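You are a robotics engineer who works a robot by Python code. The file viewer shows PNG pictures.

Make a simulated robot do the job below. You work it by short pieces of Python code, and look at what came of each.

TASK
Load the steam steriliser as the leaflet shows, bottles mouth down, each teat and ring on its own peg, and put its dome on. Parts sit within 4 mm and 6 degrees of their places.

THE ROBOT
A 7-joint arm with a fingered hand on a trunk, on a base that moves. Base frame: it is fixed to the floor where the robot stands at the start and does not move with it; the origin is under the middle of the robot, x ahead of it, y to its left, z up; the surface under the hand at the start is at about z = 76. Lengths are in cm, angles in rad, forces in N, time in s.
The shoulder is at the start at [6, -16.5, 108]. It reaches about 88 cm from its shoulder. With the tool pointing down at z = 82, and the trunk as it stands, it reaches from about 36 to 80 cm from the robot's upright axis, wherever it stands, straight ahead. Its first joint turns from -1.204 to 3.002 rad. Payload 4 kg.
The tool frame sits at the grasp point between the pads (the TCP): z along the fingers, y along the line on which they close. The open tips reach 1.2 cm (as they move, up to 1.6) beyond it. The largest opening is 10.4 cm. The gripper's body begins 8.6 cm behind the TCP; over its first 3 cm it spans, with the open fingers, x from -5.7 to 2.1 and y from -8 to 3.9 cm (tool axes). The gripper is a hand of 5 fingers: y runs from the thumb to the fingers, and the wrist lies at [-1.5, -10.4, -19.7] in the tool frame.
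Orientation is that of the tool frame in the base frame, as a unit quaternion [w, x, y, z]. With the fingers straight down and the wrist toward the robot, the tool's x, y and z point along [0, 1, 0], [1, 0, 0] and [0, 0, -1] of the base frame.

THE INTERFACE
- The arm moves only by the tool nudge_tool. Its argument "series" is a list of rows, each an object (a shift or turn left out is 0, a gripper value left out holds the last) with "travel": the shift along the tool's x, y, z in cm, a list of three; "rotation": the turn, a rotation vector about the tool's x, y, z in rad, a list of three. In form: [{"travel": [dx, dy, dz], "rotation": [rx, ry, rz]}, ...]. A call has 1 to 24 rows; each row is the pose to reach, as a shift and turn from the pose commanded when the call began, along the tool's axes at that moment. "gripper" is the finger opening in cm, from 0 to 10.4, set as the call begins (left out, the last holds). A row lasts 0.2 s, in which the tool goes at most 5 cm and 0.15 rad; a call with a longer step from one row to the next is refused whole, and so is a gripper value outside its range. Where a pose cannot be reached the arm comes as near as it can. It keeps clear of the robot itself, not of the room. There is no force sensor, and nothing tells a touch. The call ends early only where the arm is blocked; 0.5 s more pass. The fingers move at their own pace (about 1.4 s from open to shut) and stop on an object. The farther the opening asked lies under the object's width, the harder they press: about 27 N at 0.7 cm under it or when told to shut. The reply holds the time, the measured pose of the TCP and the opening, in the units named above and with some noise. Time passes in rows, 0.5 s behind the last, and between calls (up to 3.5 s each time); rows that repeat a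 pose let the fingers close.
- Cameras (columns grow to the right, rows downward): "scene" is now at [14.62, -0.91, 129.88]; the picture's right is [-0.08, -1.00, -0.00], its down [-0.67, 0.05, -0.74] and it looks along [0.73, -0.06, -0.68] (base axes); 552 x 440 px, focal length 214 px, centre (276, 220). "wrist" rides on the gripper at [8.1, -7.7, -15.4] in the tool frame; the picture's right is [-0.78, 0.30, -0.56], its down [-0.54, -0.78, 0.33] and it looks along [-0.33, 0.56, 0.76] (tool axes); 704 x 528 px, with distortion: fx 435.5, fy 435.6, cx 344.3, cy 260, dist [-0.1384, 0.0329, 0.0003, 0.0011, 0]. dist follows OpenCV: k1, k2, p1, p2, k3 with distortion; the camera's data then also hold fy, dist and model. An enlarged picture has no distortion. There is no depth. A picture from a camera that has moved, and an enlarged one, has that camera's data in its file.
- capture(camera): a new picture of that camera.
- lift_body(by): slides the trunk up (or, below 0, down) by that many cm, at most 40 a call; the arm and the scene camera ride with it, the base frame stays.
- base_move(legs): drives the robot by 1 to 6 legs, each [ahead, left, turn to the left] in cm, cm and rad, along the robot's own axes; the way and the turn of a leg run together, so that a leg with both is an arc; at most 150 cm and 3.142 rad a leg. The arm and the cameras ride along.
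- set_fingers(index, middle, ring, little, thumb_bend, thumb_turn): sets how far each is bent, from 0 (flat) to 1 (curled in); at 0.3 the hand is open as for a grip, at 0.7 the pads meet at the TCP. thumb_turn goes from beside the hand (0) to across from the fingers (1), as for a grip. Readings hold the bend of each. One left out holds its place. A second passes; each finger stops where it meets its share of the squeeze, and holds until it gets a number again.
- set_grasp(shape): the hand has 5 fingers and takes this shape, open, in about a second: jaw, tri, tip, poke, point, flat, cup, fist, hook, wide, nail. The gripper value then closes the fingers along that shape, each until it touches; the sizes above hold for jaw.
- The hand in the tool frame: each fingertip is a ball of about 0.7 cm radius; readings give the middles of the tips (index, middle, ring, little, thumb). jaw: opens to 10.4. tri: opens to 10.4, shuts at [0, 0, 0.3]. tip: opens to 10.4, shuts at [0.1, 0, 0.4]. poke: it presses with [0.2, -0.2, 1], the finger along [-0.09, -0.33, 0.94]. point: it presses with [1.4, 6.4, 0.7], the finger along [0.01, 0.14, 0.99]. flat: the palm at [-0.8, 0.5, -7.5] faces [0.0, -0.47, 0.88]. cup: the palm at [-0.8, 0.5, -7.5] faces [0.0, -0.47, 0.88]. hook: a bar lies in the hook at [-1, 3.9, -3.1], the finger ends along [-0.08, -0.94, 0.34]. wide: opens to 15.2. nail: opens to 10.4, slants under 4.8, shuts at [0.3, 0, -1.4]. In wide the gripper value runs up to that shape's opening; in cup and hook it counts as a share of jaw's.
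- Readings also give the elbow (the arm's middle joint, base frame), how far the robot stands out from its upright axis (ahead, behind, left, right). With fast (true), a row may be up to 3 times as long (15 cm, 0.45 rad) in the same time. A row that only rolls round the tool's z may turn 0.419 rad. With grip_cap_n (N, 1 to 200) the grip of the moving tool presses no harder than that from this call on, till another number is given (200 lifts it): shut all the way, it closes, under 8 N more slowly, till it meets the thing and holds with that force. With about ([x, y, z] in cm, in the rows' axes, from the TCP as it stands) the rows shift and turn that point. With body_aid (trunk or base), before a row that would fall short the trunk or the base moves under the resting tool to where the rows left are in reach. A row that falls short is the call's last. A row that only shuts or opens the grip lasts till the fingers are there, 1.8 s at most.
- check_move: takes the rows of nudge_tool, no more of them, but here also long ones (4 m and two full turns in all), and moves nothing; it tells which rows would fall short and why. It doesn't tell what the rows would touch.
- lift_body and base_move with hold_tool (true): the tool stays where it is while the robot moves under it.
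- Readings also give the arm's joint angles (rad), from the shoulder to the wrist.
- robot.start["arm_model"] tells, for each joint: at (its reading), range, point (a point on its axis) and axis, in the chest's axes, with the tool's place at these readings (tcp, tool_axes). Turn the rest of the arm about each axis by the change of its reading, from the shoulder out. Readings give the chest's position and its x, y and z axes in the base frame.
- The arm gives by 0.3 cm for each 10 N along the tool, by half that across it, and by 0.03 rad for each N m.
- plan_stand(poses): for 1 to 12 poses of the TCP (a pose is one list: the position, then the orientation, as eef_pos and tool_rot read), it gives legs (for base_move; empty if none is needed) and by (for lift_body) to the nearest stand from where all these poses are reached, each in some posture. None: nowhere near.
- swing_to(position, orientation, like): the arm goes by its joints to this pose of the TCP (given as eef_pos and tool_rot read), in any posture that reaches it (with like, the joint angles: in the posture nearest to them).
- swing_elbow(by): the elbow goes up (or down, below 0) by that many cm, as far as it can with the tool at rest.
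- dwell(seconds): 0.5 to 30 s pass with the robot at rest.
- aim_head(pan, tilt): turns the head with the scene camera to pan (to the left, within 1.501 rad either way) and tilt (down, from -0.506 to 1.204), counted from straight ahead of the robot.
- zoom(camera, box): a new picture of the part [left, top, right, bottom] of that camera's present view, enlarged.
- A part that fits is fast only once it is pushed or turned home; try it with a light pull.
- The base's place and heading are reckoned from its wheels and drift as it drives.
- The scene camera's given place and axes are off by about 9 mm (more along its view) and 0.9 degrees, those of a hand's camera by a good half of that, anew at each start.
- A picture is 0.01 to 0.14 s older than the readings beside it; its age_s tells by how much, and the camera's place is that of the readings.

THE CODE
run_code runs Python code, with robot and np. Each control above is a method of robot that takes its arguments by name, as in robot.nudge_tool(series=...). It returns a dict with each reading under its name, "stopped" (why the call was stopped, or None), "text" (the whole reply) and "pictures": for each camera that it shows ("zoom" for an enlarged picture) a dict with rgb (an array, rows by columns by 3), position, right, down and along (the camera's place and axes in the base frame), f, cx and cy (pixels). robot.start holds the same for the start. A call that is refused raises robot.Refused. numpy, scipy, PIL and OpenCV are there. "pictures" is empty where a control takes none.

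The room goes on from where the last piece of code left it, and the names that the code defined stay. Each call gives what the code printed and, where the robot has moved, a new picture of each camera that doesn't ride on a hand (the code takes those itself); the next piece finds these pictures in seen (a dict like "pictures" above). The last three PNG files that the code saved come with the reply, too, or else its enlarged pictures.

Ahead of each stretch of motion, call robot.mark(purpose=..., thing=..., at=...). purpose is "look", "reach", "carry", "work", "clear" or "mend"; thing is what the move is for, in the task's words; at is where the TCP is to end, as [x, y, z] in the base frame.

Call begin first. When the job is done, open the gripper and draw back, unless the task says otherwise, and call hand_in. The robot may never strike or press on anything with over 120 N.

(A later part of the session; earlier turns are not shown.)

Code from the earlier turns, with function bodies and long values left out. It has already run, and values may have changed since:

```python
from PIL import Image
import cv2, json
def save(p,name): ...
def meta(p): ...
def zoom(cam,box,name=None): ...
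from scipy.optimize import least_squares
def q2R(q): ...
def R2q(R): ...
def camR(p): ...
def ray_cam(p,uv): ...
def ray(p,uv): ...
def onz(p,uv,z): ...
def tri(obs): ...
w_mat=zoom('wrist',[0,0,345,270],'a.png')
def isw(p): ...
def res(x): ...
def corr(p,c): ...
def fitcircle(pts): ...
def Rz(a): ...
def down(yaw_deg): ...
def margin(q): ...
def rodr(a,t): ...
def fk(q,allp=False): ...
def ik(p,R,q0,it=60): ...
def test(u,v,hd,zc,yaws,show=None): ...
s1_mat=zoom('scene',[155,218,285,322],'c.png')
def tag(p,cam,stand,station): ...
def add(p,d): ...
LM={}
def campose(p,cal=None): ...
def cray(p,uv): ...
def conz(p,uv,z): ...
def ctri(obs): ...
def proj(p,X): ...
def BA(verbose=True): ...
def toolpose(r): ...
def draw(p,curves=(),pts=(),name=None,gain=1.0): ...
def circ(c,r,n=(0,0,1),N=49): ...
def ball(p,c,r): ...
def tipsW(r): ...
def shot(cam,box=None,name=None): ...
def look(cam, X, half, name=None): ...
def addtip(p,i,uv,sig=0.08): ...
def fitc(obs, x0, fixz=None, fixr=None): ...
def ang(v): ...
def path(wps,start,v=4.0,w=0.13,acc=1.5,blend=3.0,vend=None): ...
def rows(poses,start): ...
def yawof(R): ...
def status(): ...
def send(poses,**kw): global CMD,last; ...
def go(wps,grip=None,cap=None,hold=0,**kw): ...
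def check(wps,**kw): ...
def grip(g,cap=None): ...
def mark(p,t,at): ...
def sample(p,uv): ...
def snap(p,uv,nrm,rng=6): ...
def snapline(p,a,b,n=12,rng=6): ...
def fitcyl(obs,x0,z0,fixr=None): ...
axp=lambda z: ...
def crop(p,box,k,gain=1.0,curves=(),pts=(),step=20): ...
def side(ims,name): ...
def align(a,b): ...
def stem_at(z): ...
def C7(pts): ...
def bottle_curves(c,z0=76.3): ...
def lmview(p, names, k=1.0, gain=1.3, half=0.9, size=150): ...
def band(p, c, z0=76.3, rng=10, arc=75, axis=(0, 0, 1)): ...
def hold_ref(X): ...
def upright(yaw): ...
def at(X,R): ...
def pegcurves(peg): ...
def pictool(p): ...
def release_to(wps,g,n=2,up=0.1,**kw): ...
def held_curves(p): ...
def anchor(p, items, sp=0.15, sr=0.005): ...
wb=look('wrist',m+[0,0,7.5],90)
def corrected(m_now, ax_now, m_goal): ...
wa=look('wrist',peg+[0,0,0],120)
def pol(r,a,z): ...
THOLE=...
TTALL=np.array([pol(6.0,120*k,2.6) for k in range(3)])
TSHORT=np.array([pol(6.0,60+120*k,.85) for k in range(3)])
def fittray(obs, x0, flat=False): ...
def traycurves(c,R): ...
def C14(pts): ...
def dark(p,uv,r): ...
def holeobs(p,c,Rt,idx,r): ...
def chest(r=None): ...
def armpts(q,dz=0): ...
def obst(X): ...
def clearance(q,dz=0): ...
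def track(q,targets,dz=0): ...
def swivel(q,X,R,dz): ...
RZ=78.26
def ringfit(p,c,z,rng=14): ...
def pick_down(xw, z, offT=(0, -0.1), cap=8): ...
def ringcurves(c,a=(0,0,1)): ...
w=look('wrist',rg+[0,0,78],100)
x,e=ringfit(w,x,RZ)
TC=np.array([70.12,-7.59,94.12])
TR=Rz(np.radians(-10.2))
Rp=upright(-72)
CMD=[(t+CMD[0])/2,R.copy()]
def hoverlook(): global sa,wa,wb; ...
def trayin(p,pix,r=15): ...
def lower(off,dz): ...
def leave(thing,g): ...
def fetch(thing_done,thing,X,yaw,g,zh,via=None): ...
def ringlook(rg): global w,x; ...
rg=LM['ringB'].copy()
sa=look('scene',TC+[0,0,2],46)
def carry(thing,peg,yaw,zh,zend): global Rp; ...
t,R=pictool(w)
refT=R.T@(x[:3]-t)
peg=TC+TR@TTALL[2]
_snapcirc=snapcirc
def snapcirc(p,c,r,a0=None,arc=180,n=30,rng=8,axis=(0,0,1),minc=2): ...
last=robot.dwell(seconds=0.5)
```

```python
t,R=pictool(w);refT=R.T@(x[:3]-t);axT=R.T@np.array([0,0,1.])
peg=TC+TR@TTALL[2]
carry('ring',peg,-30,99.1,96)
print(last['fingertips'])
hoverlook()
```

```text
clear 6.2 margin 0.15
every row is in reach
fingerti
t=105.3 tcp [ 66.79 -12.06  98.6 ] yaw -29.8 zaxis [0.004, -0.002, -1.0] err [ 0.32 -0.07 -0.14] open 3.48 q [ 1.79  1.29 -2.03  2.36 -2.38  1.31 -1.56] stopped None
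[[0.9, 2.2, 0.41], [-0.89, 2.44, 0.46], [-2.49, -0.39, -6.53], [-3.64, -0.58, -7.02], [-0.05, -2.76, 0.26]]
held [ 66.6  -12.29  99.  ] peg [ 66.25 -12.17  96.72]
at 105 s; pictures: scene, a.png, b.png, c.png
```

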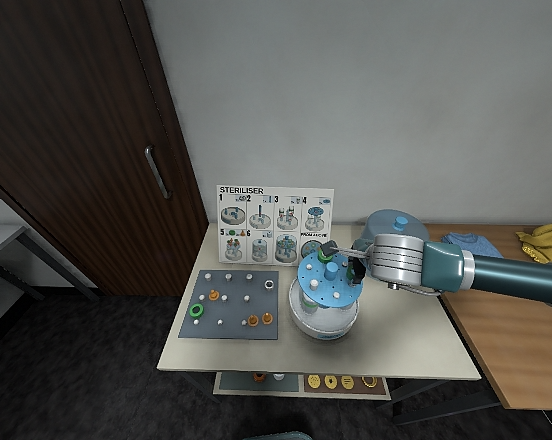

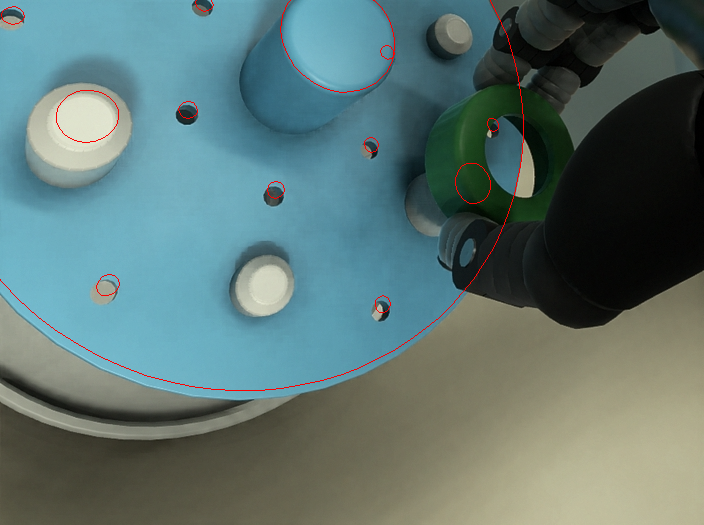

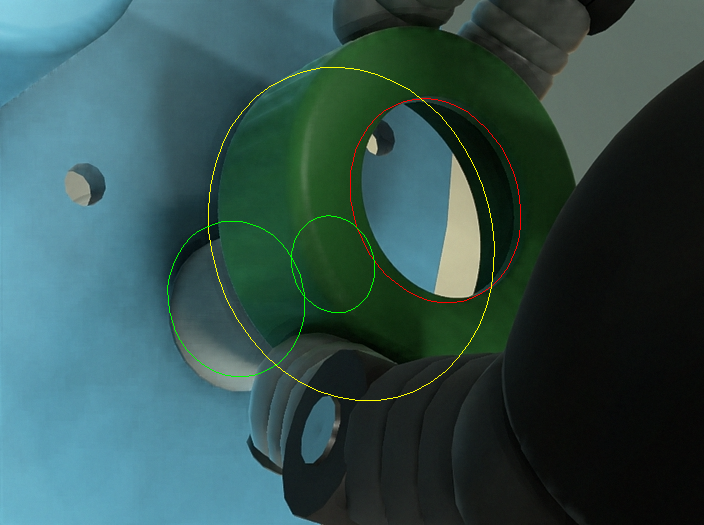

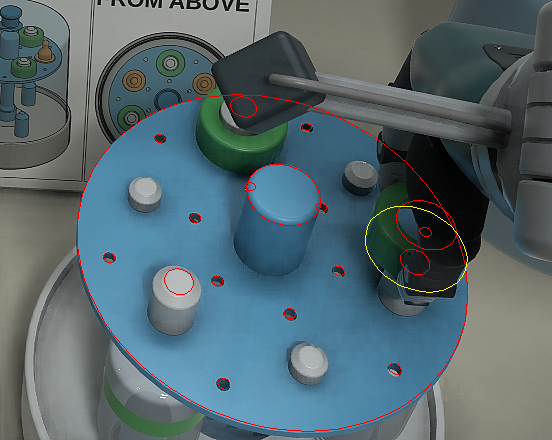

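```python
c,Rt=trayin(wa,[(187,114),(370,149),(274,196),(105,291),(380,311)],17)
t,R=pictool(wa);m=t+R@refT
xr,e=fitc([(wb,[(361,180),(368,138),(392,108),(425,97),(470,110),(508,155),(524,215),(510,270),(475,297),(440,296),(395,268),(370,225)])],list(m)+[1.22],fixz=m[2]);print('ring',xr,e)
pg=c+Rt@TTALL[2];ft=fitc([(wb,[(170,310),(178,272),(200,246),(180,355),(210,382),(245,391)])],list(pg)+[1.08],fixz=c[2],fixr=1.06)[0]
print('peg',pg,'foot',ft,'offset',xr[:3]-pg)
off=xr[:2]-(pg[:2]+ft[:2])/2;dz=xr[2]-c[2]-1.85
assert np.linalg.norm(pg[:2]-ft[:2])<.12
lower(off,dz)
hoverlook()
```

```text
tray [ 69.95  -7.52  94.13 -10.46] [ 0.85 -0.02] 0.38
ring [ 66.63 -12.4   99.     1.19] 0.022
peg [ 66.05 -12.12  96.66] foot [ 66.04 -12.15  94.13   1.06] offset [ 0.58 -0.27  2.34]
t=106.7 tcp [ 66.18 -11.8   95.84] yaw -29.8 zaxis [0.002, 0.001, -1.0] err [ 0.29 -0.07  0.12] open 3.48 q [ 1.71  1.27 -2.08  2.36 -2.49  1.27 -1.49] stopped None
went [-0.61  0.26 -2.76] [[0.9, 2.2, 0.41], [-0.89, 2.44, 0.46], [-2.49, -0.39, -6.53], [-3.64, -0.58, -7.02], [-0.05, -2.76, 0.26]]
held [ 65.95 -12.01  96.1 ] peg [ 66.25 -12.17  96.72]
at 107 s; pictures: scene, a.png, b.png, c.png
```

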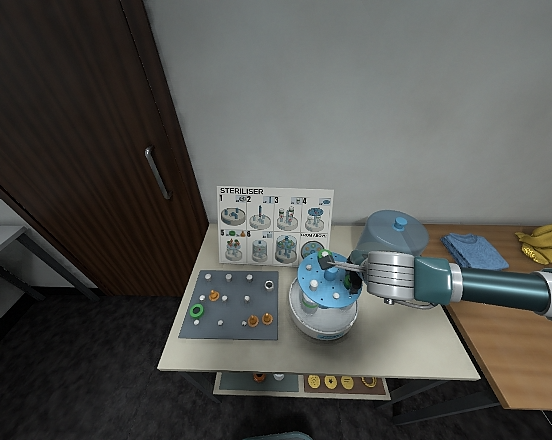

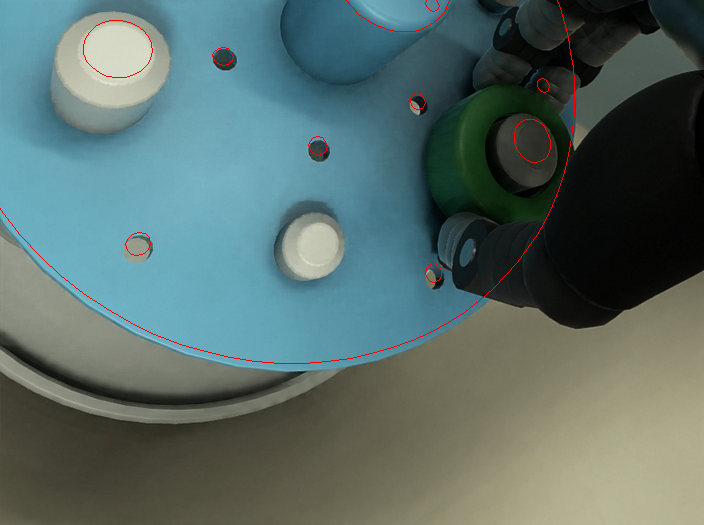

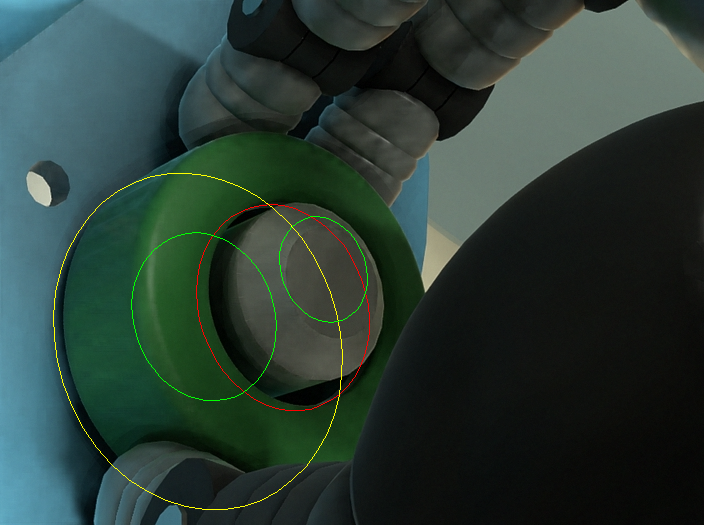

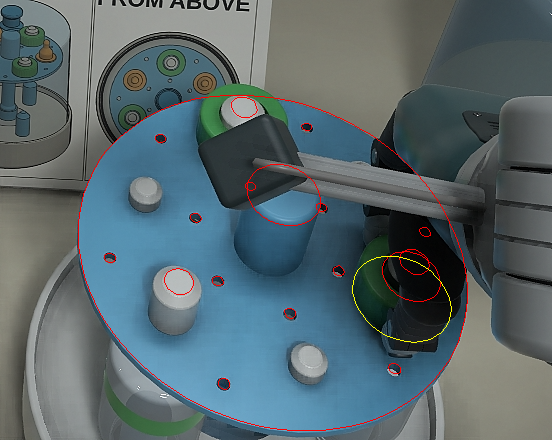

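```python
rg=LM['ringA'].copy()
fetch('ring','ring',rg,31,5.7,80.8)
ringlook(rg)
```

```text
t=109.2 tcp [ 66.1  -11.91  99.31] yaw -29.8 zaxis [0.003, 0.002, -1.0] err [ 0.21 -0.18  0.09] open 5.66 q [ 1.78  1.31 -2.01  2.39 -2.37  1.32 -1.56] stopped None
clear 7.4 margin 0.38
every row is in reach
fingertips at the last pose, as now be
t=113.6 tcp [78.6  32.13 80.63] yaw 31.3 zaxis [0.004, -0.005, -1.0] err [ 0.04  0.08 -0.17] open 5.66 q [ 1.33  0.02 -2.02  1.48 -2.5   0.78 -1.88] stopped None
elbow [63.01, -1.99, 114.93]
[78.64 31.92 78.26  1.21] 0.004 tool [78.59 32.07 80.78] ring in tool [-0.14 -0.04  2.52]
at 114 s; pictures: scene, a.png
```

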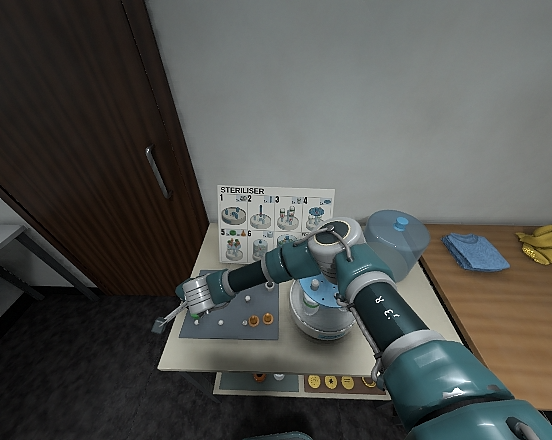

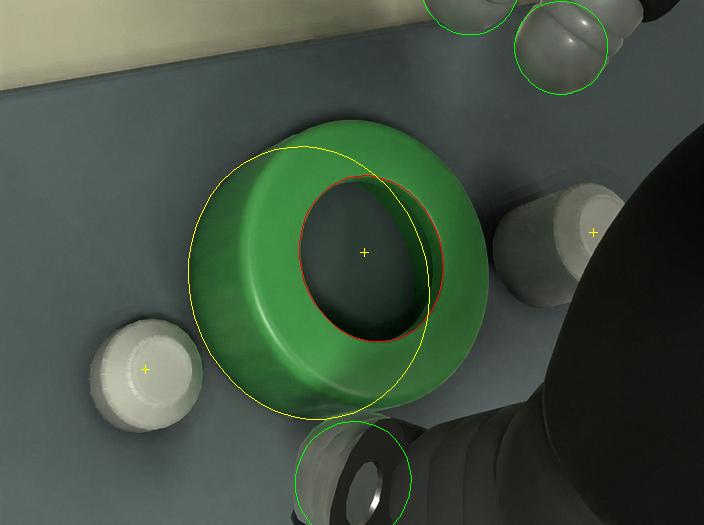

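```python
def pick_down(xw,z,offT=(0,-0.1),cap=8,below=3.9):
    global last
    t,R=pictool(w);d=np.array([xw[0],xw[1],0])-R@np.array([offT[0],offT[1],0])-t
    d[2]=z-(t[2]+last['eef_pos'][2])/2
    go([(CMD[0]+d*[1,1,.35],None),(CMD[0]+d,None)],v=1.3,acc=.8,blend=.5)
    t0=last['time'];grip(0,cap=cap)
    if last['opening']>below and last['time']-t0<1.2: last=robot.dwell(seconds=0.6);status()
pick_down(x,77.8)
ringlook(x);Image.open('a.png').save('d.png')
t,R=pictool(w);refT=R.T@(x[:3]-t);axT=R.T@np.array([0,0,1.])
assert 3.1<last['opening']<3.8 and np.linalg.norm(refT[:2])<.5
peg=TC+TR@TTALL[1]
carry('ring',peg,12,99.1,96)
hoverlook()
```

```text
t=115.4 tcp [78.79 32.11 77.77] yaw 31.3 zaxis [0.004, -0.005, -1.0] err [ 0.1   0.17 -0.13] open 5.67 q [ 1.27  0.01 -2.04  1.41 -2.55  0.74 -1.87] stopped None
t=116.1 tcp [78.78 32.09 77.78] yaw 31.3 zaxis [0.004, -0.0, -1.0] err [ 0.09  0.15 -0.12] open 4.48 q [ 1.27  0.01 -2.04  1.41 -2.55  0.74 -1.87] stopped None
tips [[0.89, 2.87, 0.48], [-0.95, 2.86, 0.4], [-2.5, -0.7, -5.53], [-3.6, -0.78, -6.18], [-0.02, -3.1, 0.32]]
t=116.7 tcp [78.81 32.05 77.95] yaw 31.3 zaxis [0.004, -0.0, -1.0] err [0.12 0.11 0.05] open 3.54 q [ 1.27  0.01 -2.04  1.41 -2.55  0.74 -1.87] stopped None
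[78.65 32.06 78.26  1.22] 0.008 tool [78.78 32.18 77.86] ring in tool [-0.04 -0.18 -0.4 ]
clear 6.1 margin 0.17
every row is in reach
fingerti
t=121.7 tcp [68.14 -1.76 98.68] yaw 12.0 zaxis [0.005, -0.007, -1.0] err [-0.12  0.11 -0.02] open 3.45 q [ 1.77  1.17 -2.02  2.36 -2.29  0.93 -2.09] stopped None
held [67.84 -1.75 98.88] peg [68.09 -1.94 96.72]
at 122 s; pictures: scene, a.png, b.png, c.png
```

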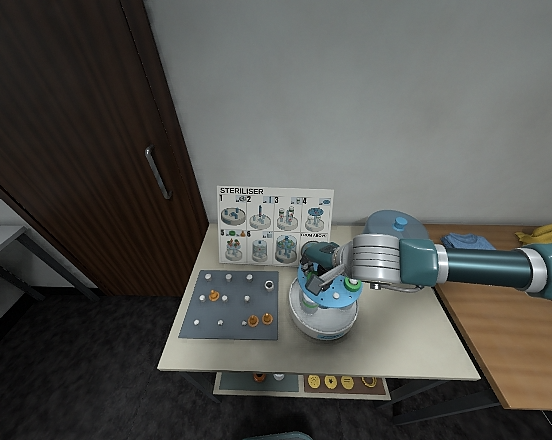

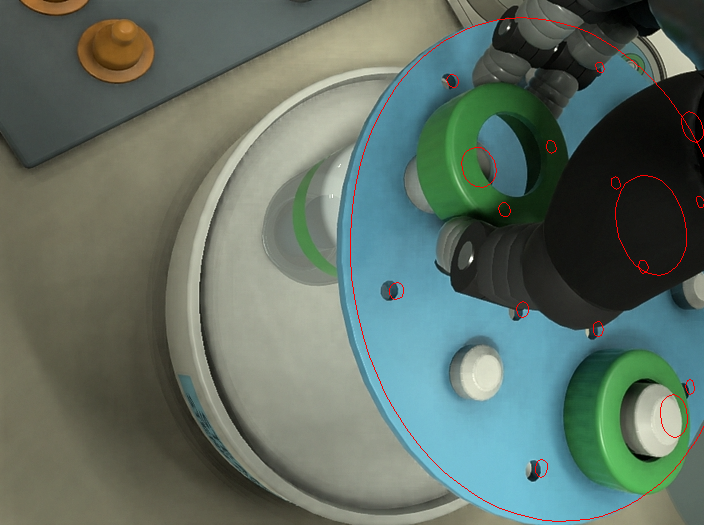

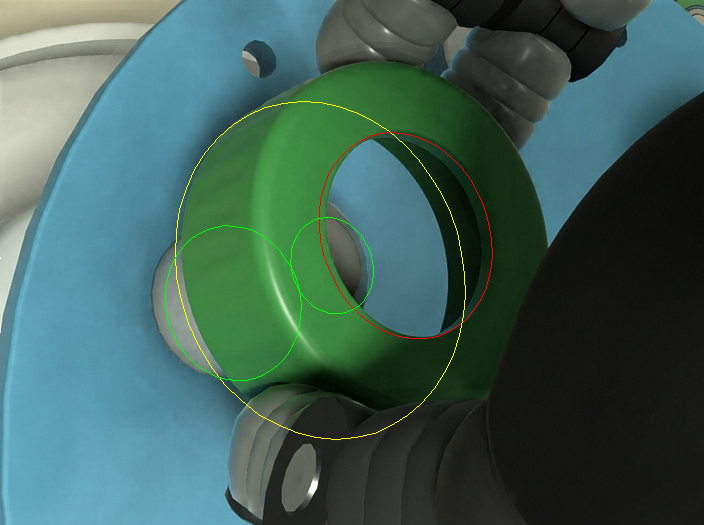

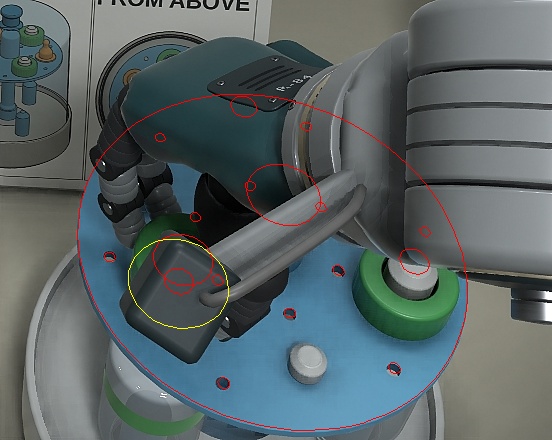

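```python
def trayin(p,pix,r=15,extra=()):
    o=[(dark(p,u,r),THOLE) for u in pix]+list(extra)
    m=[M[np.linalg.norm(proj(p,TC+M@TR.T)-u,axis=1).argmin()] for u,M in o]
    def pose(x): return x[:3],cv2.Rodrigues(np.array([x[4],x[5],0.]))[0]@Rz(np.radians(x[3]))
    def f(x):
        c,R=pose(x);return np.r_[np.concatenate([proj(p,c+R@X)[0]-u for (u,_),X in zip(o,m)])/.6,x[4:]/.006,(x[2]-TC[2])/.15]
    s=least_squares(f,np.r_[TC,-10,0,0],loss='soft_l1',x_scale=[1,1,1,10,.1,.1]);x=s.x
    print('tray',x[:4],np.degrees(x[4:]),round(float(np.sqrt((s.fun**2).mean())),2));return pose(x)
c,Rt=trayin(wa,[(449,80),(389,290),(533,470)],13,[(np.array([485,373.]),TSHORT),(np.array([665,420.]),TTALL)])
t,R=pictool(wa);m=t+R@refT
xr,e=fitc([(wb,[(326,215),(333,170),(358,141),(390,133),(435,146),(475,192),(492,250),(480,305),(445,335),(405,335),(362,305),(335,260)])],list(m)+[1.22],fixz=m[2]);print('ring',xr,e)
pg=c+Rt@TTALL[1];ft=fitc([(wb,[(151,295),(157,262),(174,241),(160,338),(185,366),(215,376)])],list(pg)+[1.08],fixz=c[2],fixr=1.06)[0]
print('peg',pg,'foot',ft,'offset',xr[:3]-pg)
off=xr[:2]-(pg[:2]+ft[:2])/2;dz=xr[2]-c[2]-1.8
assert np.linalg.norm(pg[:2]-ft[:2])<.12
lower(off,dz)
hoverlook()
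```

```text
tray [ 70.03  -7.72  93.73 -11.52] [-0.58 -0.02] 1.87
ring [67.88 -1.78 98.88  1.19] 0.033
peg [68.13 -2.01 96.27] foot [68.12 -1.85 93.73  1.06] offset [-0.25  0.23  2.61]
Traceback (most recent call last):
  File "code82", line 16, in <module>
    assert np.linalg.norm(pg[:2]-ft[:2])<.12
           ^^^^^^^^^^^^^^^^^^^^^^^^^^^^^^^^^
AssertionError
at 122 s; pictures: none, as the robot has not moved
```

```python
def trayin(p,holes,edge=(),r=15,extra=()):
    o=[(q,dark(q,u,rr),THOLE) for q,u,rr in holes]+list(extra)
    m=[M[np.linalg.norm(proj(q,TC+M@TR.T)-u,axis=1).argmin()] for q,u,M in o]
    rays=[cray(q,u) for q,us in edge for u in us]
    def pose(x): return x[:3],cv2.Rodrigues(np.array([x[4],x[5],0.]))[0]@Rz(np.radians(x[3]))
    def f(x):
        c,R=pose(x);r=[(proj(q,c+R@X)[0]-u)/q['f']/.0008 for (q,u,_),X in zip(o,m)]
        for O,D in rays:
            P=O+D*((c-O)@R[:,2])/(D@R[:,2]);r.append([(np.linalg.norm(P-c)-8.81)/.03])
        return np.r_[np.concatenate(r),x[4:]/.006,(x[2]-TC[2])/.15]
    s=least_squares(f,np.r_[TC,-10,0,0],loss='soft_l1',x_scale=[1,1,1,10,.1,.1]);x=s.x
    print('tray',x[:4],np.degrees(x[4:]),round(float(np.sqrt((s.fun**2).mean())),2),np.round(s.fun[:2*len(o)],1));return pose(x)
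wc=shot('wrist',[230,390,480,528]);
c,Rt=trayin(wa,[(wb,(259,59),24),(wa,(389,290),14),(wa,(533,470),15)])
draw(wa,traycurves(c,Rt),name='a.png',gain=1.3);draw(wc,traycurves(c,Rt)+[circ(c+Rt@X,.45) for X in TSHORT],name='b.png',gain=1.3)
pg=c+Rt@TTALL[1];ft=fitc([(wb,[(151,295),(157,262),(174,241),(160,338),(185,366),(215,376)])],list(pg)+[1.08],fixz=c[2],fixr=1.06)[0]
print('peg',pg,'foot',ft,'offset',xr[:3]-pg)
```

```text
tray [ 69.96  -7.52  93.96 -11.05] [-0.14 -0.05] 0.45 [-0.2 -0.4  0.5  0.1 -0.2  0.2]
peg [68.01 -1.84 96.55] foot [68.02 -1.79 93.96  1.06] offset [-0.13  0.06  2.34]
at 122 s; pictures: a.png, b.png
```

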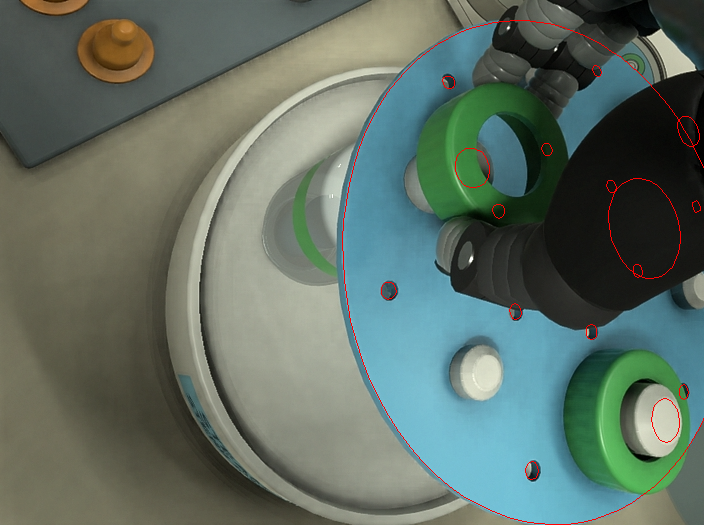

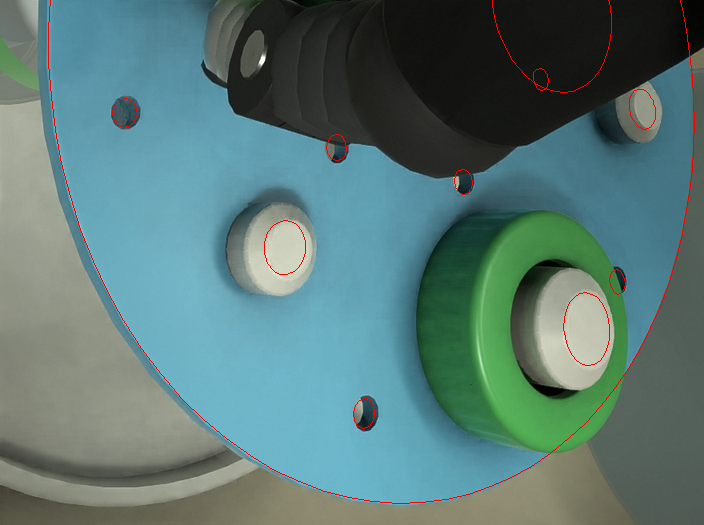

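```python
off=xr[:2]-(pg[:2]+ft[:2])/2;dz=xr[2]-c[2]-1.8
lower(off,dz)
hoverlook()
```

```text
t=123.4 tcp [68.42 -1.77 95.61] yaw 11.9 zaxis [0.005, -0.004, -1.0] err [0.03 0.13 0.03] open 3.42 q [ 1.72  1.14 -2.08  2.32 -2.4   0.88 -2.03] stopped None
went [ 0.28 -0.01 -3.07] [[0.92, 2.24, 0.31], [-0.93, 2.19, 0.43], [-2.42, -0.46, -6.54], [-3.65, -0.57, -7.05], [0.09, -2.93, 0.22]]
held [68.32 -1.83 95.97] peg [68.09 -1.94 96.72]
at 123 s; pictures: scene, a.png, b.png, c.png
```

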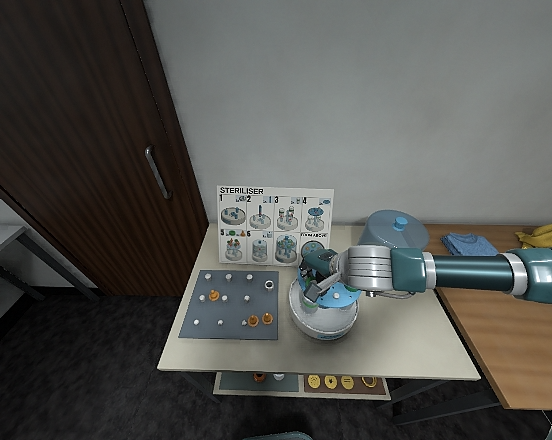

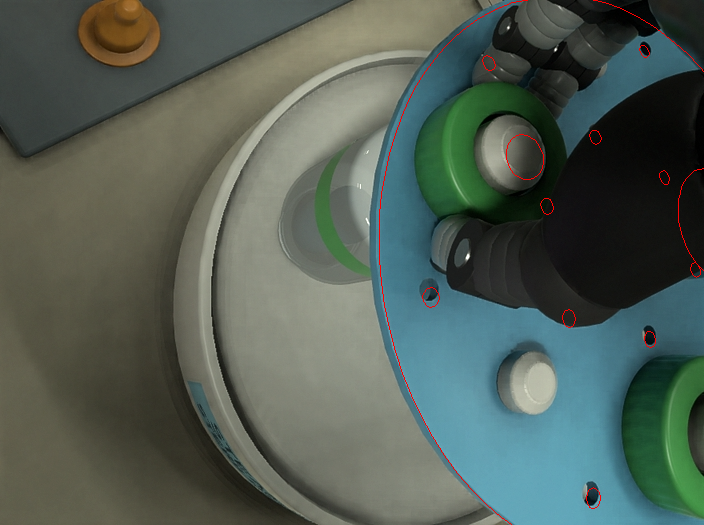

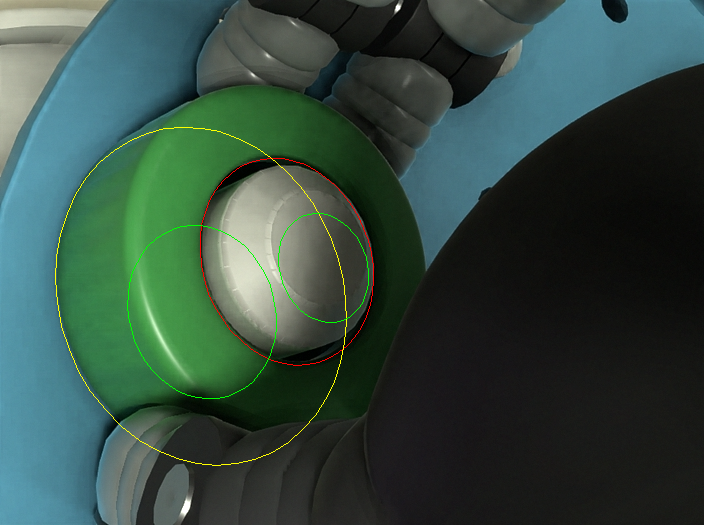

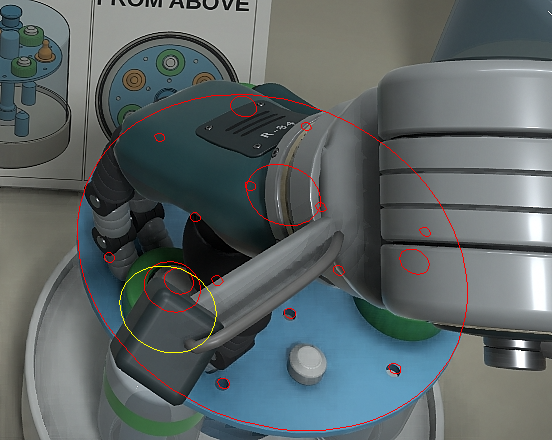

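```python
st_=look('scene',[71,13,77.5],46);wt_=look('wrist',[70.5,11,77.5],59)
X=LM['teatC']
prof=[(0,1.8),(.25,1.8),(.25,1.2),(1.0,1.15),(1.5,1.05),(2.0,.75),(2.6,.45),(3.3,.53)]
cv=lambda X:[circ([X[0],X[1],76.4+h],r) for h,r in prof]
side([crop(s1_mat,(360,270,510,365),5,1.4),crop(s1_mat,(360,270,510,365),5,1.4,cv(LM['teatC'])+cv(LM['teatB']))],'a.png')
side([crop(w_mat,(370,330,500,445),5,1.5),crop(w_mat,(370,330,500,445),5,1.5,cv(LM['teatC'])+cv(LM['teatB']))],'b.png')
draw(wt_,name='c.png',gain=1.5)
```

```text
at 123 s; pictures: a.png, b.png, c.png
```

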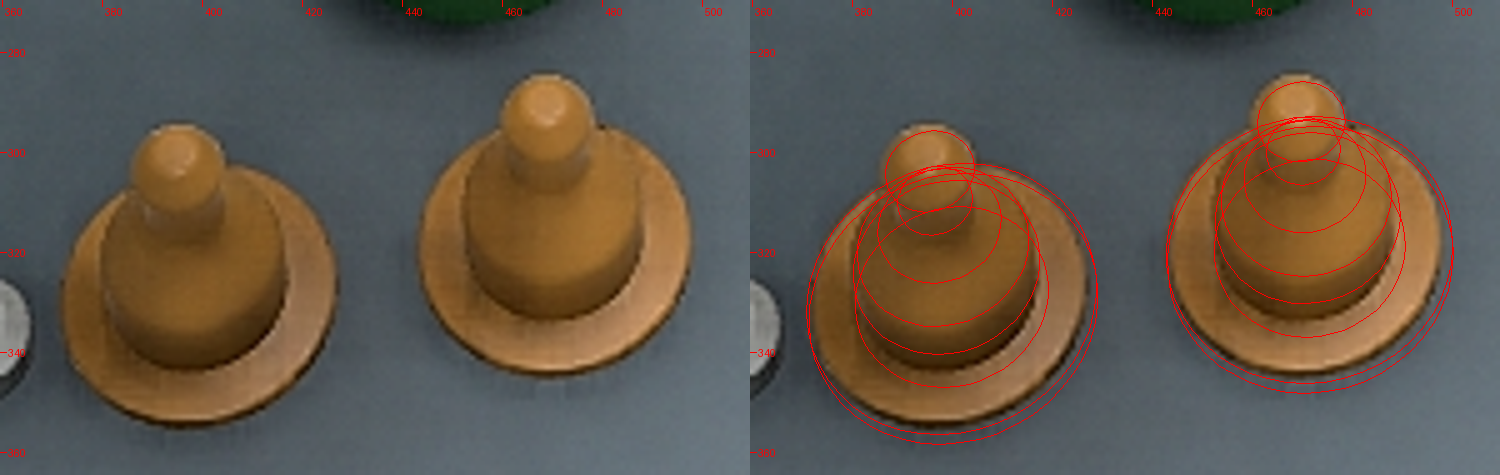

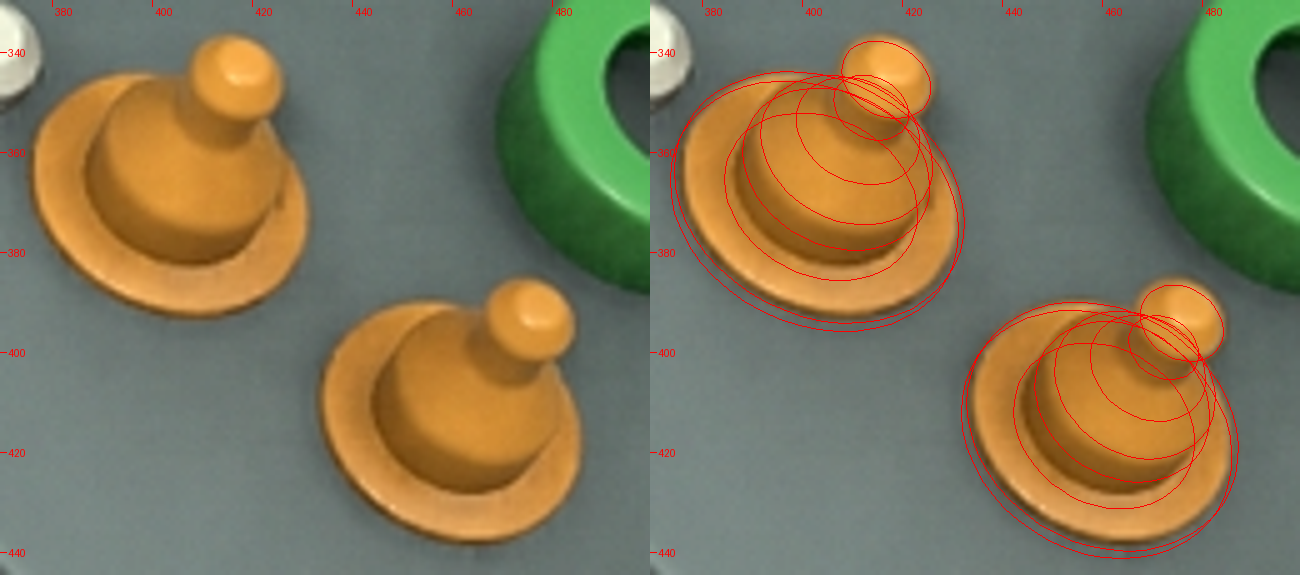

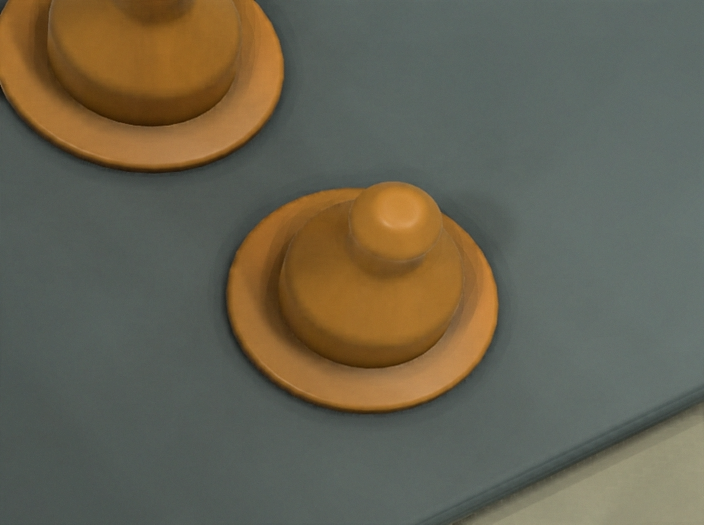

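```python
def fetch(thing_done,thing,X,yaw,g,zh,g2=None):
    p0,R0=CMD[0].copy(),CMD[1].copy();X=np.array([X[0],X[1],0]);Rb=down(yaw)
    mark('clear',thing_done,p0+[0,0,3.5])
    send([(p0+[0,0,.03],R0),(p0+[0,0,.1],R0),(p0+[0,0,.6],R0),(p0+[0,0,1.8],R0),(p0+[0,0,3.5],R0)],gripper=float(g))
    CMD[0]=(CMD[0]+toolpose(last)[0])/2
    wp=[(np.array([p0[0],p0[1],103]),None),(X+[0,0,102],Rb),(X+[0,0,zh],Rb)]
    ps=path(wp,CMD,v=4.2,acc=1.2,blend=7);q=np.array(last['joint angles']);cl=[]
    for p in ps: q,e=track(q,[p]);cl.append(clearance(q))
    print('clear %.1f margin %.2f'%(min(cl),margin(q)))
    r=robot.check_move(series=rows(ps,CMD));print(r['text'][:22])
    assert min(cl)>1.5 and 'every row' in r['text']
    mark('reach',thing,X+[0,0,77.8]);send(ps,**({'gripper':float(g2)} if g2 else {}));print('elbow',last['elbow'])
def orange_edge(p,c,r,arc=100,rng=22,n=40):
    o=campose(p)[0];a0=np.arctan2(o[1]-c[1],o[0]-c[0]);t=a0+np.radians(np.linspace(-arc,arc,n));e=np.c_[np.cos(t),np.sin(t),0*t]
    u=proj(p,c+r*e);nn=proj(p,c+(r+.05)*e)-u;nn/=np.linalg.norm(nn,axis=1)[:,None];s=np.arange(-rng,rng+.01,.25)
    col=sample(p,u[:,None]+s[None,:,None]*nn[:,None]);g=(col[...,0]-col[...,2])/(col.sum(-1)/3+12)
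    dg=g[:,:-8]-g[:,8:];i=dg.argmax(1);ok=dg.max(1)>.12
    return (u+s[4:-4][i][:,None]*nn)[ok]
def teatfit(p,c,z,arc=100):
    c=np.array([c[0],c[1],z])
    for rng in (28,10):
        e=orange_edge(p,c,1.7,arc,rng);xx,err=fitc([(p,e)],list(c)+[1.7],fixz=z,fixr=1.7);c=xx[:3]
    return xx,err,len(e)
def teatcurves(p,c,a=(0,0,1)):
    a=np.array(a,float);return [circ(c,1.7,a),(circ(c+.3*a,1.12,a),'yellow'),(ball(p,c+3.15*a,.56),'yellow')]
FL=76.55
def teatlook(X,arc=100):
    global w,x
    w=look('wrist',[X[0],X[1],77.6],100);x,e,n=teatfit(w,X,FL,arc);t,R=pictool(w);print(x,e,n,'tool',t,'teat in tool',R.T@(x[:3]-t))
    T=t+np.array(last['fingertips'])@R.T
    draw(w,teatcurves(w,x[:3])+[(ball(w,u,.7),'lime') for u in T[[0,1,4]]],name='a.png',gain=1.5)
X=LM['teatC'].copy()
fetch('ring','teat',X,-42,5.6,81.5,3.8)
teatlook(X)
```

```text
t=125.8 tcp [68.26 -1.84 99.1 ] yaw 11.9 zaxis [0.005, -0.004, -1.0] err [-0.13  0.06  0.02] open 5.52 q [ 1.8   1.17 -2.04  2.35 -2.26  0.93 -2.1 ] stopped None
clear 5.2 margin 0.42
every row is in reach

t=129.3 tcp [70.38 10.8  81.48] yaw -41.8 zaxis [-0.003, 0.001, -1.0] err [-0.03  0.17 -0.02] open 3.88 q [ 1.39  0.29 -2.13  1.93 -2.43  1.57 -0.68] stopped None
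elbow [60.78, -10.96, 116.96]
[70.53 10.72 76.55  1.7 ] 0.031 38 tool [70.46 10.88 81.47] teat in tool [-0.06  0.18  4.92]
at 129 s; pictures: scene, a.png
```

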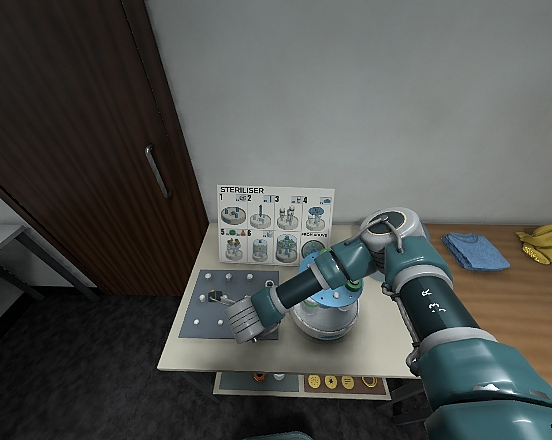

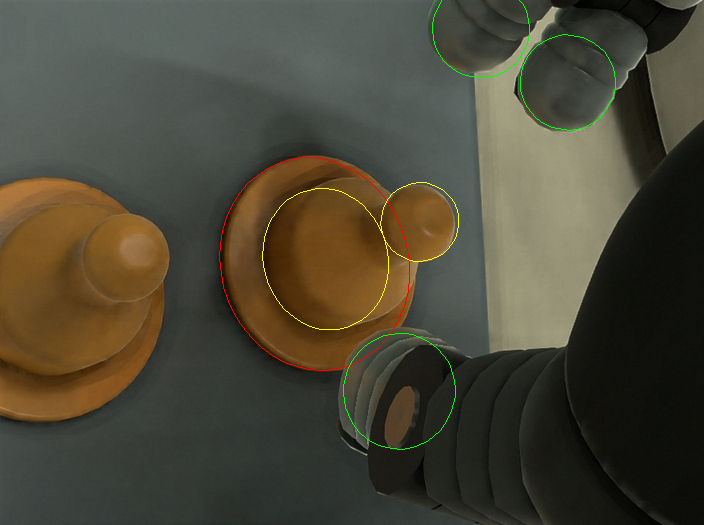

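```python
pick_down(x,77.85,offT=(0.05,0.2),cap=8,below=2.0)
teatlook(x,arc=60)
```

```text
t=130.6 tcp [70.12 10.58 77.82] yaw -42.1 zaxis [0.0, 0.0, -1.0] err [-0.18  0.01 -0.05] open 3.88 q [ 1.32  0.28 -2.17  1.86 -2.5   1.52 -0.66] stopped None
t=132.1 tcp [70.23 10.43 77.8 ] yaw -42.1 zaxis [0.002, 0.001, -1.0] err [-0.07 -0.14 -0.07] open 1.55 q [ 1.32  0.28 -2.17  1.86 -2.5   1.52 -0.66] stopped None
tips [[0.95, 1.25, 0.57], [-0.84, 1.74, 0.34], [-2.51, -0.68, -5.46], [-3.65, -0.87, -6.12], [-0.11, -2.0, 0.45]]
[70.26 10.89 76.55  1.7 ] 0.004 33 tool [70.26 10.55 77.88] teat in tool [ 0.25 -0.22  1.33]
at 132 s; pictures: scene, a.png
```

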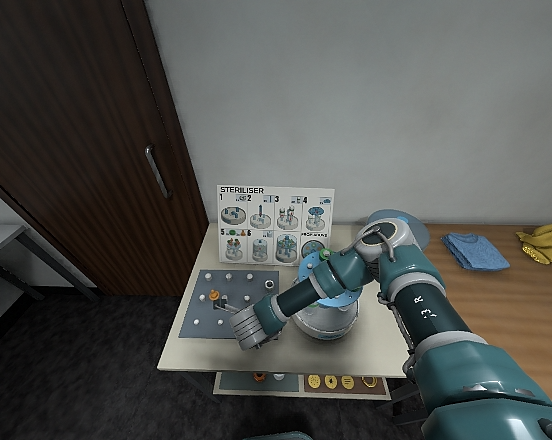

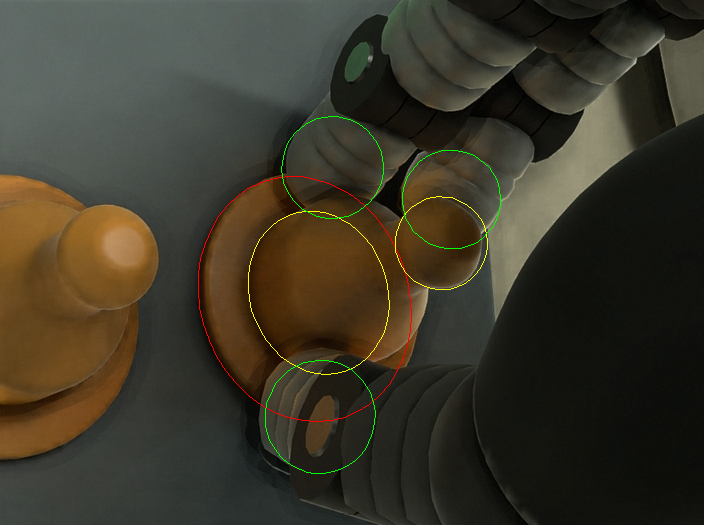

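```python
t,R=pictool(w);refT=R.T@(x[:3]-t);axT=R.T@np.array([0,0,1.]);refT[2]=77.84-FL
peg=TC+TR@TSHORT[2];print(peg)
carry('teat',peg,-40,96.0,94.3)
print(last['fingertips'])
def hoverlook():
    global wa,wb,sa
    wa=shot('wrist',[60,170,480,485]);wb=look('wrist',peg+[0,0,1.2],90);sa=look('scene',TC+[0,0,2],46)
    t,R=pictool(wa);m=t+R@refT;print('held',m,'peg',peg)
    draw(wa,traycurves(TC,TR),name='a.png',gain=1.3);draw(wb,teatcurves(wb,m,R@axT)+[(circ(peg,.45),'lime'),(circ(peg-[0,0,.85],.8),'lime')],name='b.png',gain=1.6);draw(sa,traycurves(TC,TR)+teatcurves(sa,m,R@axT),name='c.png')
hoverlook()
```

```text
[ 72.15 -13.24  94.97]
clear 4.7 margin 0.37
every row is in reach
fingerti
t=136.5 tcp [ 72.24 -13.51  97.54] yaw -39.9 zaxis [-0.002, 0.004, -1.0] err [0.08 0.06 0.25] open 1.46 q [ 1.75  1.12 -2.01  2.15 -2.33  1.34 -1.42] stopped None
[[0.99, 1.37, 0.44], [-0.85, 1.34, 0.22], [-2.46, -0.44, -6.6], [-3.63, -0.5, -7.07], [0.09, -1.59, 0.29]]
held [ 72.29 -13.2   96.1 ] peg [ 72.15 -13.24  94.97]
at 137 s; pictures: scene, a.png, b.png, c.png
```

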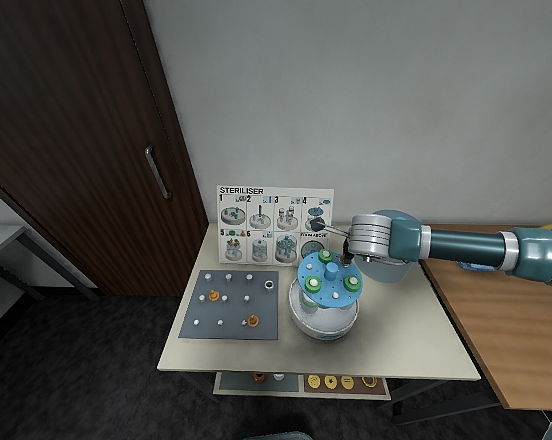

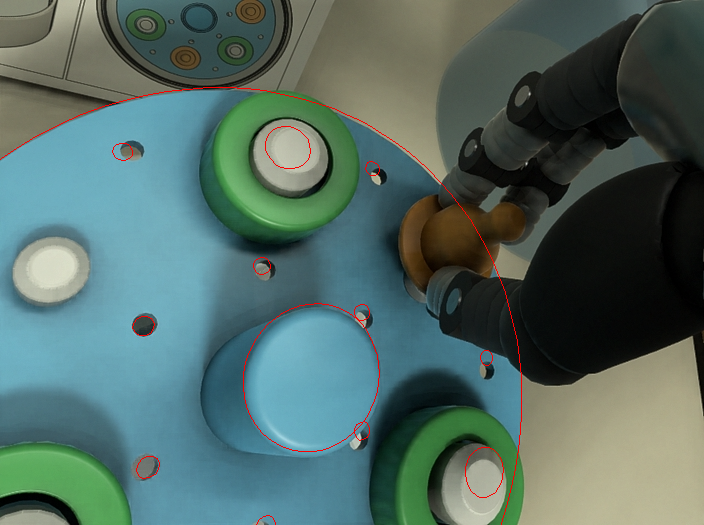

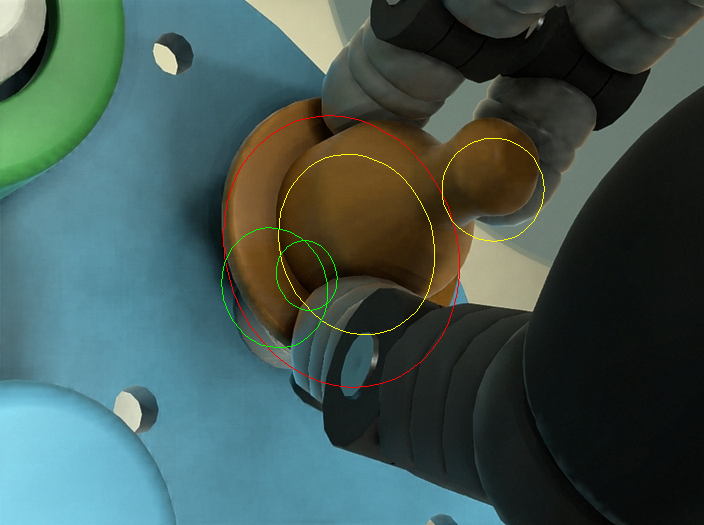

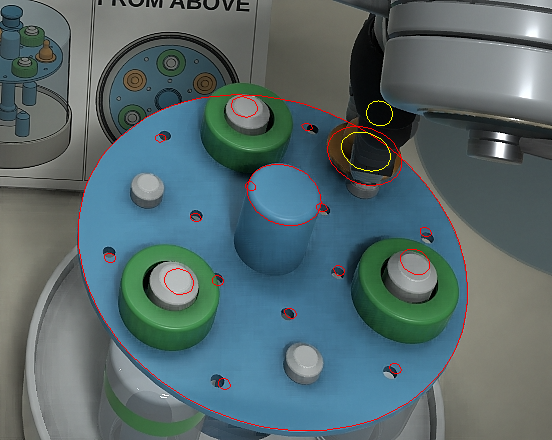

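```python
c,Rt=trayin(wa,[(wa,u,17) for u in [(132,151),(378,176),(264,269),(145,324),(147,467),(486,370)]])
def scenetray(p,idx):
    c,R=TC,TR
    for _ in range(2):
        o=[(p,dark(p,u,9),'h') for u in proj(p,c+THOLE[idx]@R.T)]
        x,e,(c,R)=fittray(o,list(c)+[ang(R[:,0]),0,0])
    print('scene tray',x[:4],np.degrees(x[4:]),e);return c,R
scenetray(sa,[0,1,2,3,4,5,8,9,10])
def heldteat(p,m,nip,arc=55):
    xx,err,n=teatfit(p,m,m[2],arc);f=xx[:3];N=conz(p,nip,f[2]+3.15);a=(N-f)/np.linalg.norm(N-f)
    print('flange',f,err,n,'axis',np.round(a,3));return f,a
t,R=pictool(wa);m=t+R@refT
f,a=heldteat(wb,m,(490,166))
pg=c+Rt@TSHORT[2];print('peg',pg,'offset',f-pg)
draw(wb,teatcurves(wb,f,a)+[(circ(pg,.45),'lime'),(circ(pg-[0,0,.85],.8),'lime')],name='b.png',gain=1.6)
```

```text
tray [ 70.04  -7.53  94.1  -12.53] [0.2  0.16] 3.35 [-0.1 -0.4  0.5 -0.6 -3.2 12.4  1.3  0.4 -0.2 -0.5  0.1 -0. ]
scene tray [ 70.15  -7.6   94.01 -12.4 ] [ 0.82 -0.17] 2.63
flange [ 72.25 -13.11  96.1 ] 0.075 34 axis [ 0.1  -0.05  0.99]
peg [ 71.84 -13.25  94.93] offset [0.4  0.15 1.17]
at 137 s; pictures: b.png
```

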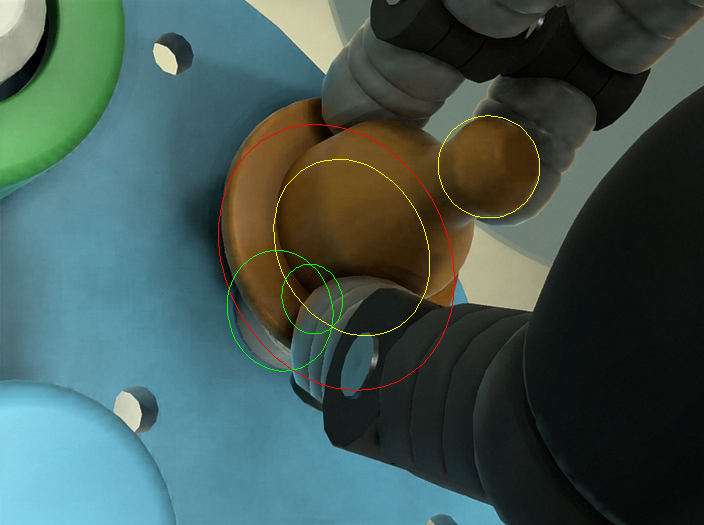

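```python
def teatpose(p,edge,nip,m):
    rays=[cray(p,u) for u in edge]
    def f(x):
        a=np.array([x[3],x[4],1]);a/=np.linalg.norm(a);r=[]
        for O,D in rays:
            P=O+D*((x[:3]-O)@a)/(D@a);r.append((np.linalg.norm(P-x[:3])-1.7)/.02)
        return np.r_[r,(proj(p,x[:3]+3.15*a)[0]-nip)/2,(x[2]-m[2])/.1]
    s=least_squares(f,np.r_[m,0,0],loss='soft_l1');x=s.x;a=np.array([x[3],x[4],1]);print('teat',x[:3],'tilt',np.degrees(x[3:]),round(float(np.sqrt((s.fun**2).mean())),2));return x[:3],a/np.linalg.norm(a)
f,a=teatpose(wb,[(222,215),(227,170),(243,135),(268,112),(300,99),(228,265),(245,300),(268,328),(286,342)],(490,166),m)
c,Rt=trayin(wa,[(wa,u,17) for u in [(132,151),(378,176),(145,324),(147,467),(486,370)]]);pg=c+Rt@TSHORT[2]
print('peg',pg,'offset',f-pg)
draw(wb,teatcurves(wb,f,a)+[(circ(pg,.45),'lime'),(circ(pg-[0,0,.85],.8),'lime')],name='b.png',gain=1.6)
```

```text
teat [ 72.57 -13.23  96.08] tilt [ 0.   -0.74] 0.54
tray [ 70.04  -7.53  94.09 -12.53] [0.13 0.14] 0.46 [-0.3  0.   0.3 -0.4  1.   0.7 -0.6 -0.4 -0.1  0.1]
peg [ 71.84 -13.25  94.92] offset [0.73 0.02 1.16]
at 137 s; pictures: b.png
```

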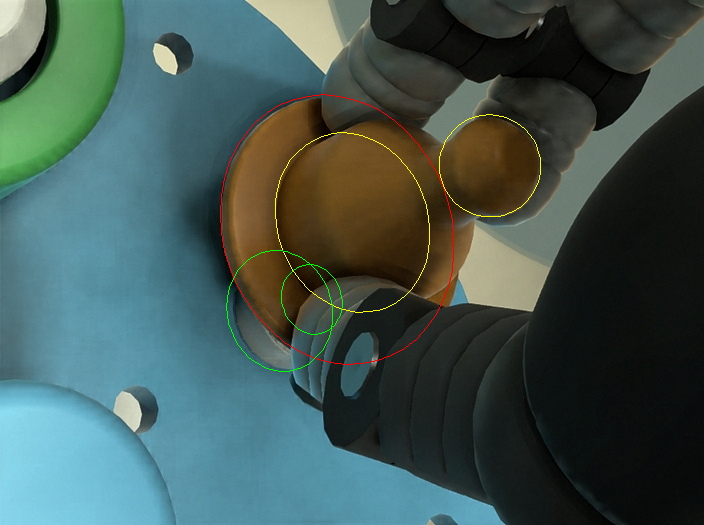

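```python
t,R=pictool(wa);refT=R.T@(f-t);axT=R.T@a
TR=Rz(np.radians(-12.4));peg=TC+TR@TSHORT[2]
def lower(off,dz,first=.4):
    d=np.array([-off[0],-off[1],0]);t0=toolpose(last)[0]
    go([(CMD[0]+d+[0,0,-first],None),(CMD[0]+d+[0,0,-dz],None)],v=.7,acc=.45,blend=.2);print('went',toolpose(last)[0]-t0,last['fingertips'])
lower((f-pg)[:2],1.82)
hoverlook()
```

```text
t=137.9 tcp [ 71.32 -13.52  95.56] yaw -39.9 zaxis [-0.002, 0.004, -1.0] err [-0.11  0.07  0.09] open 1.46 q [ 1.75  1.12 -2.08  2.17 -2.37  1.31 -1.37] stopped None
went [-0.92 -0.01 -1.98] [[0.95, 1.41, 0.5], [-0.85, 1.34, 0.22], [-2.46, -0.44, -6.6], [-3.63, -0.5, -7.07], [0.09, -1.59, 0.29]]
held [ 71.65 -13.32  94.27] peg [ 71.93 -13.31  94.97]
at 138 s; pictures: scene, a.png, b.png, c.png
```

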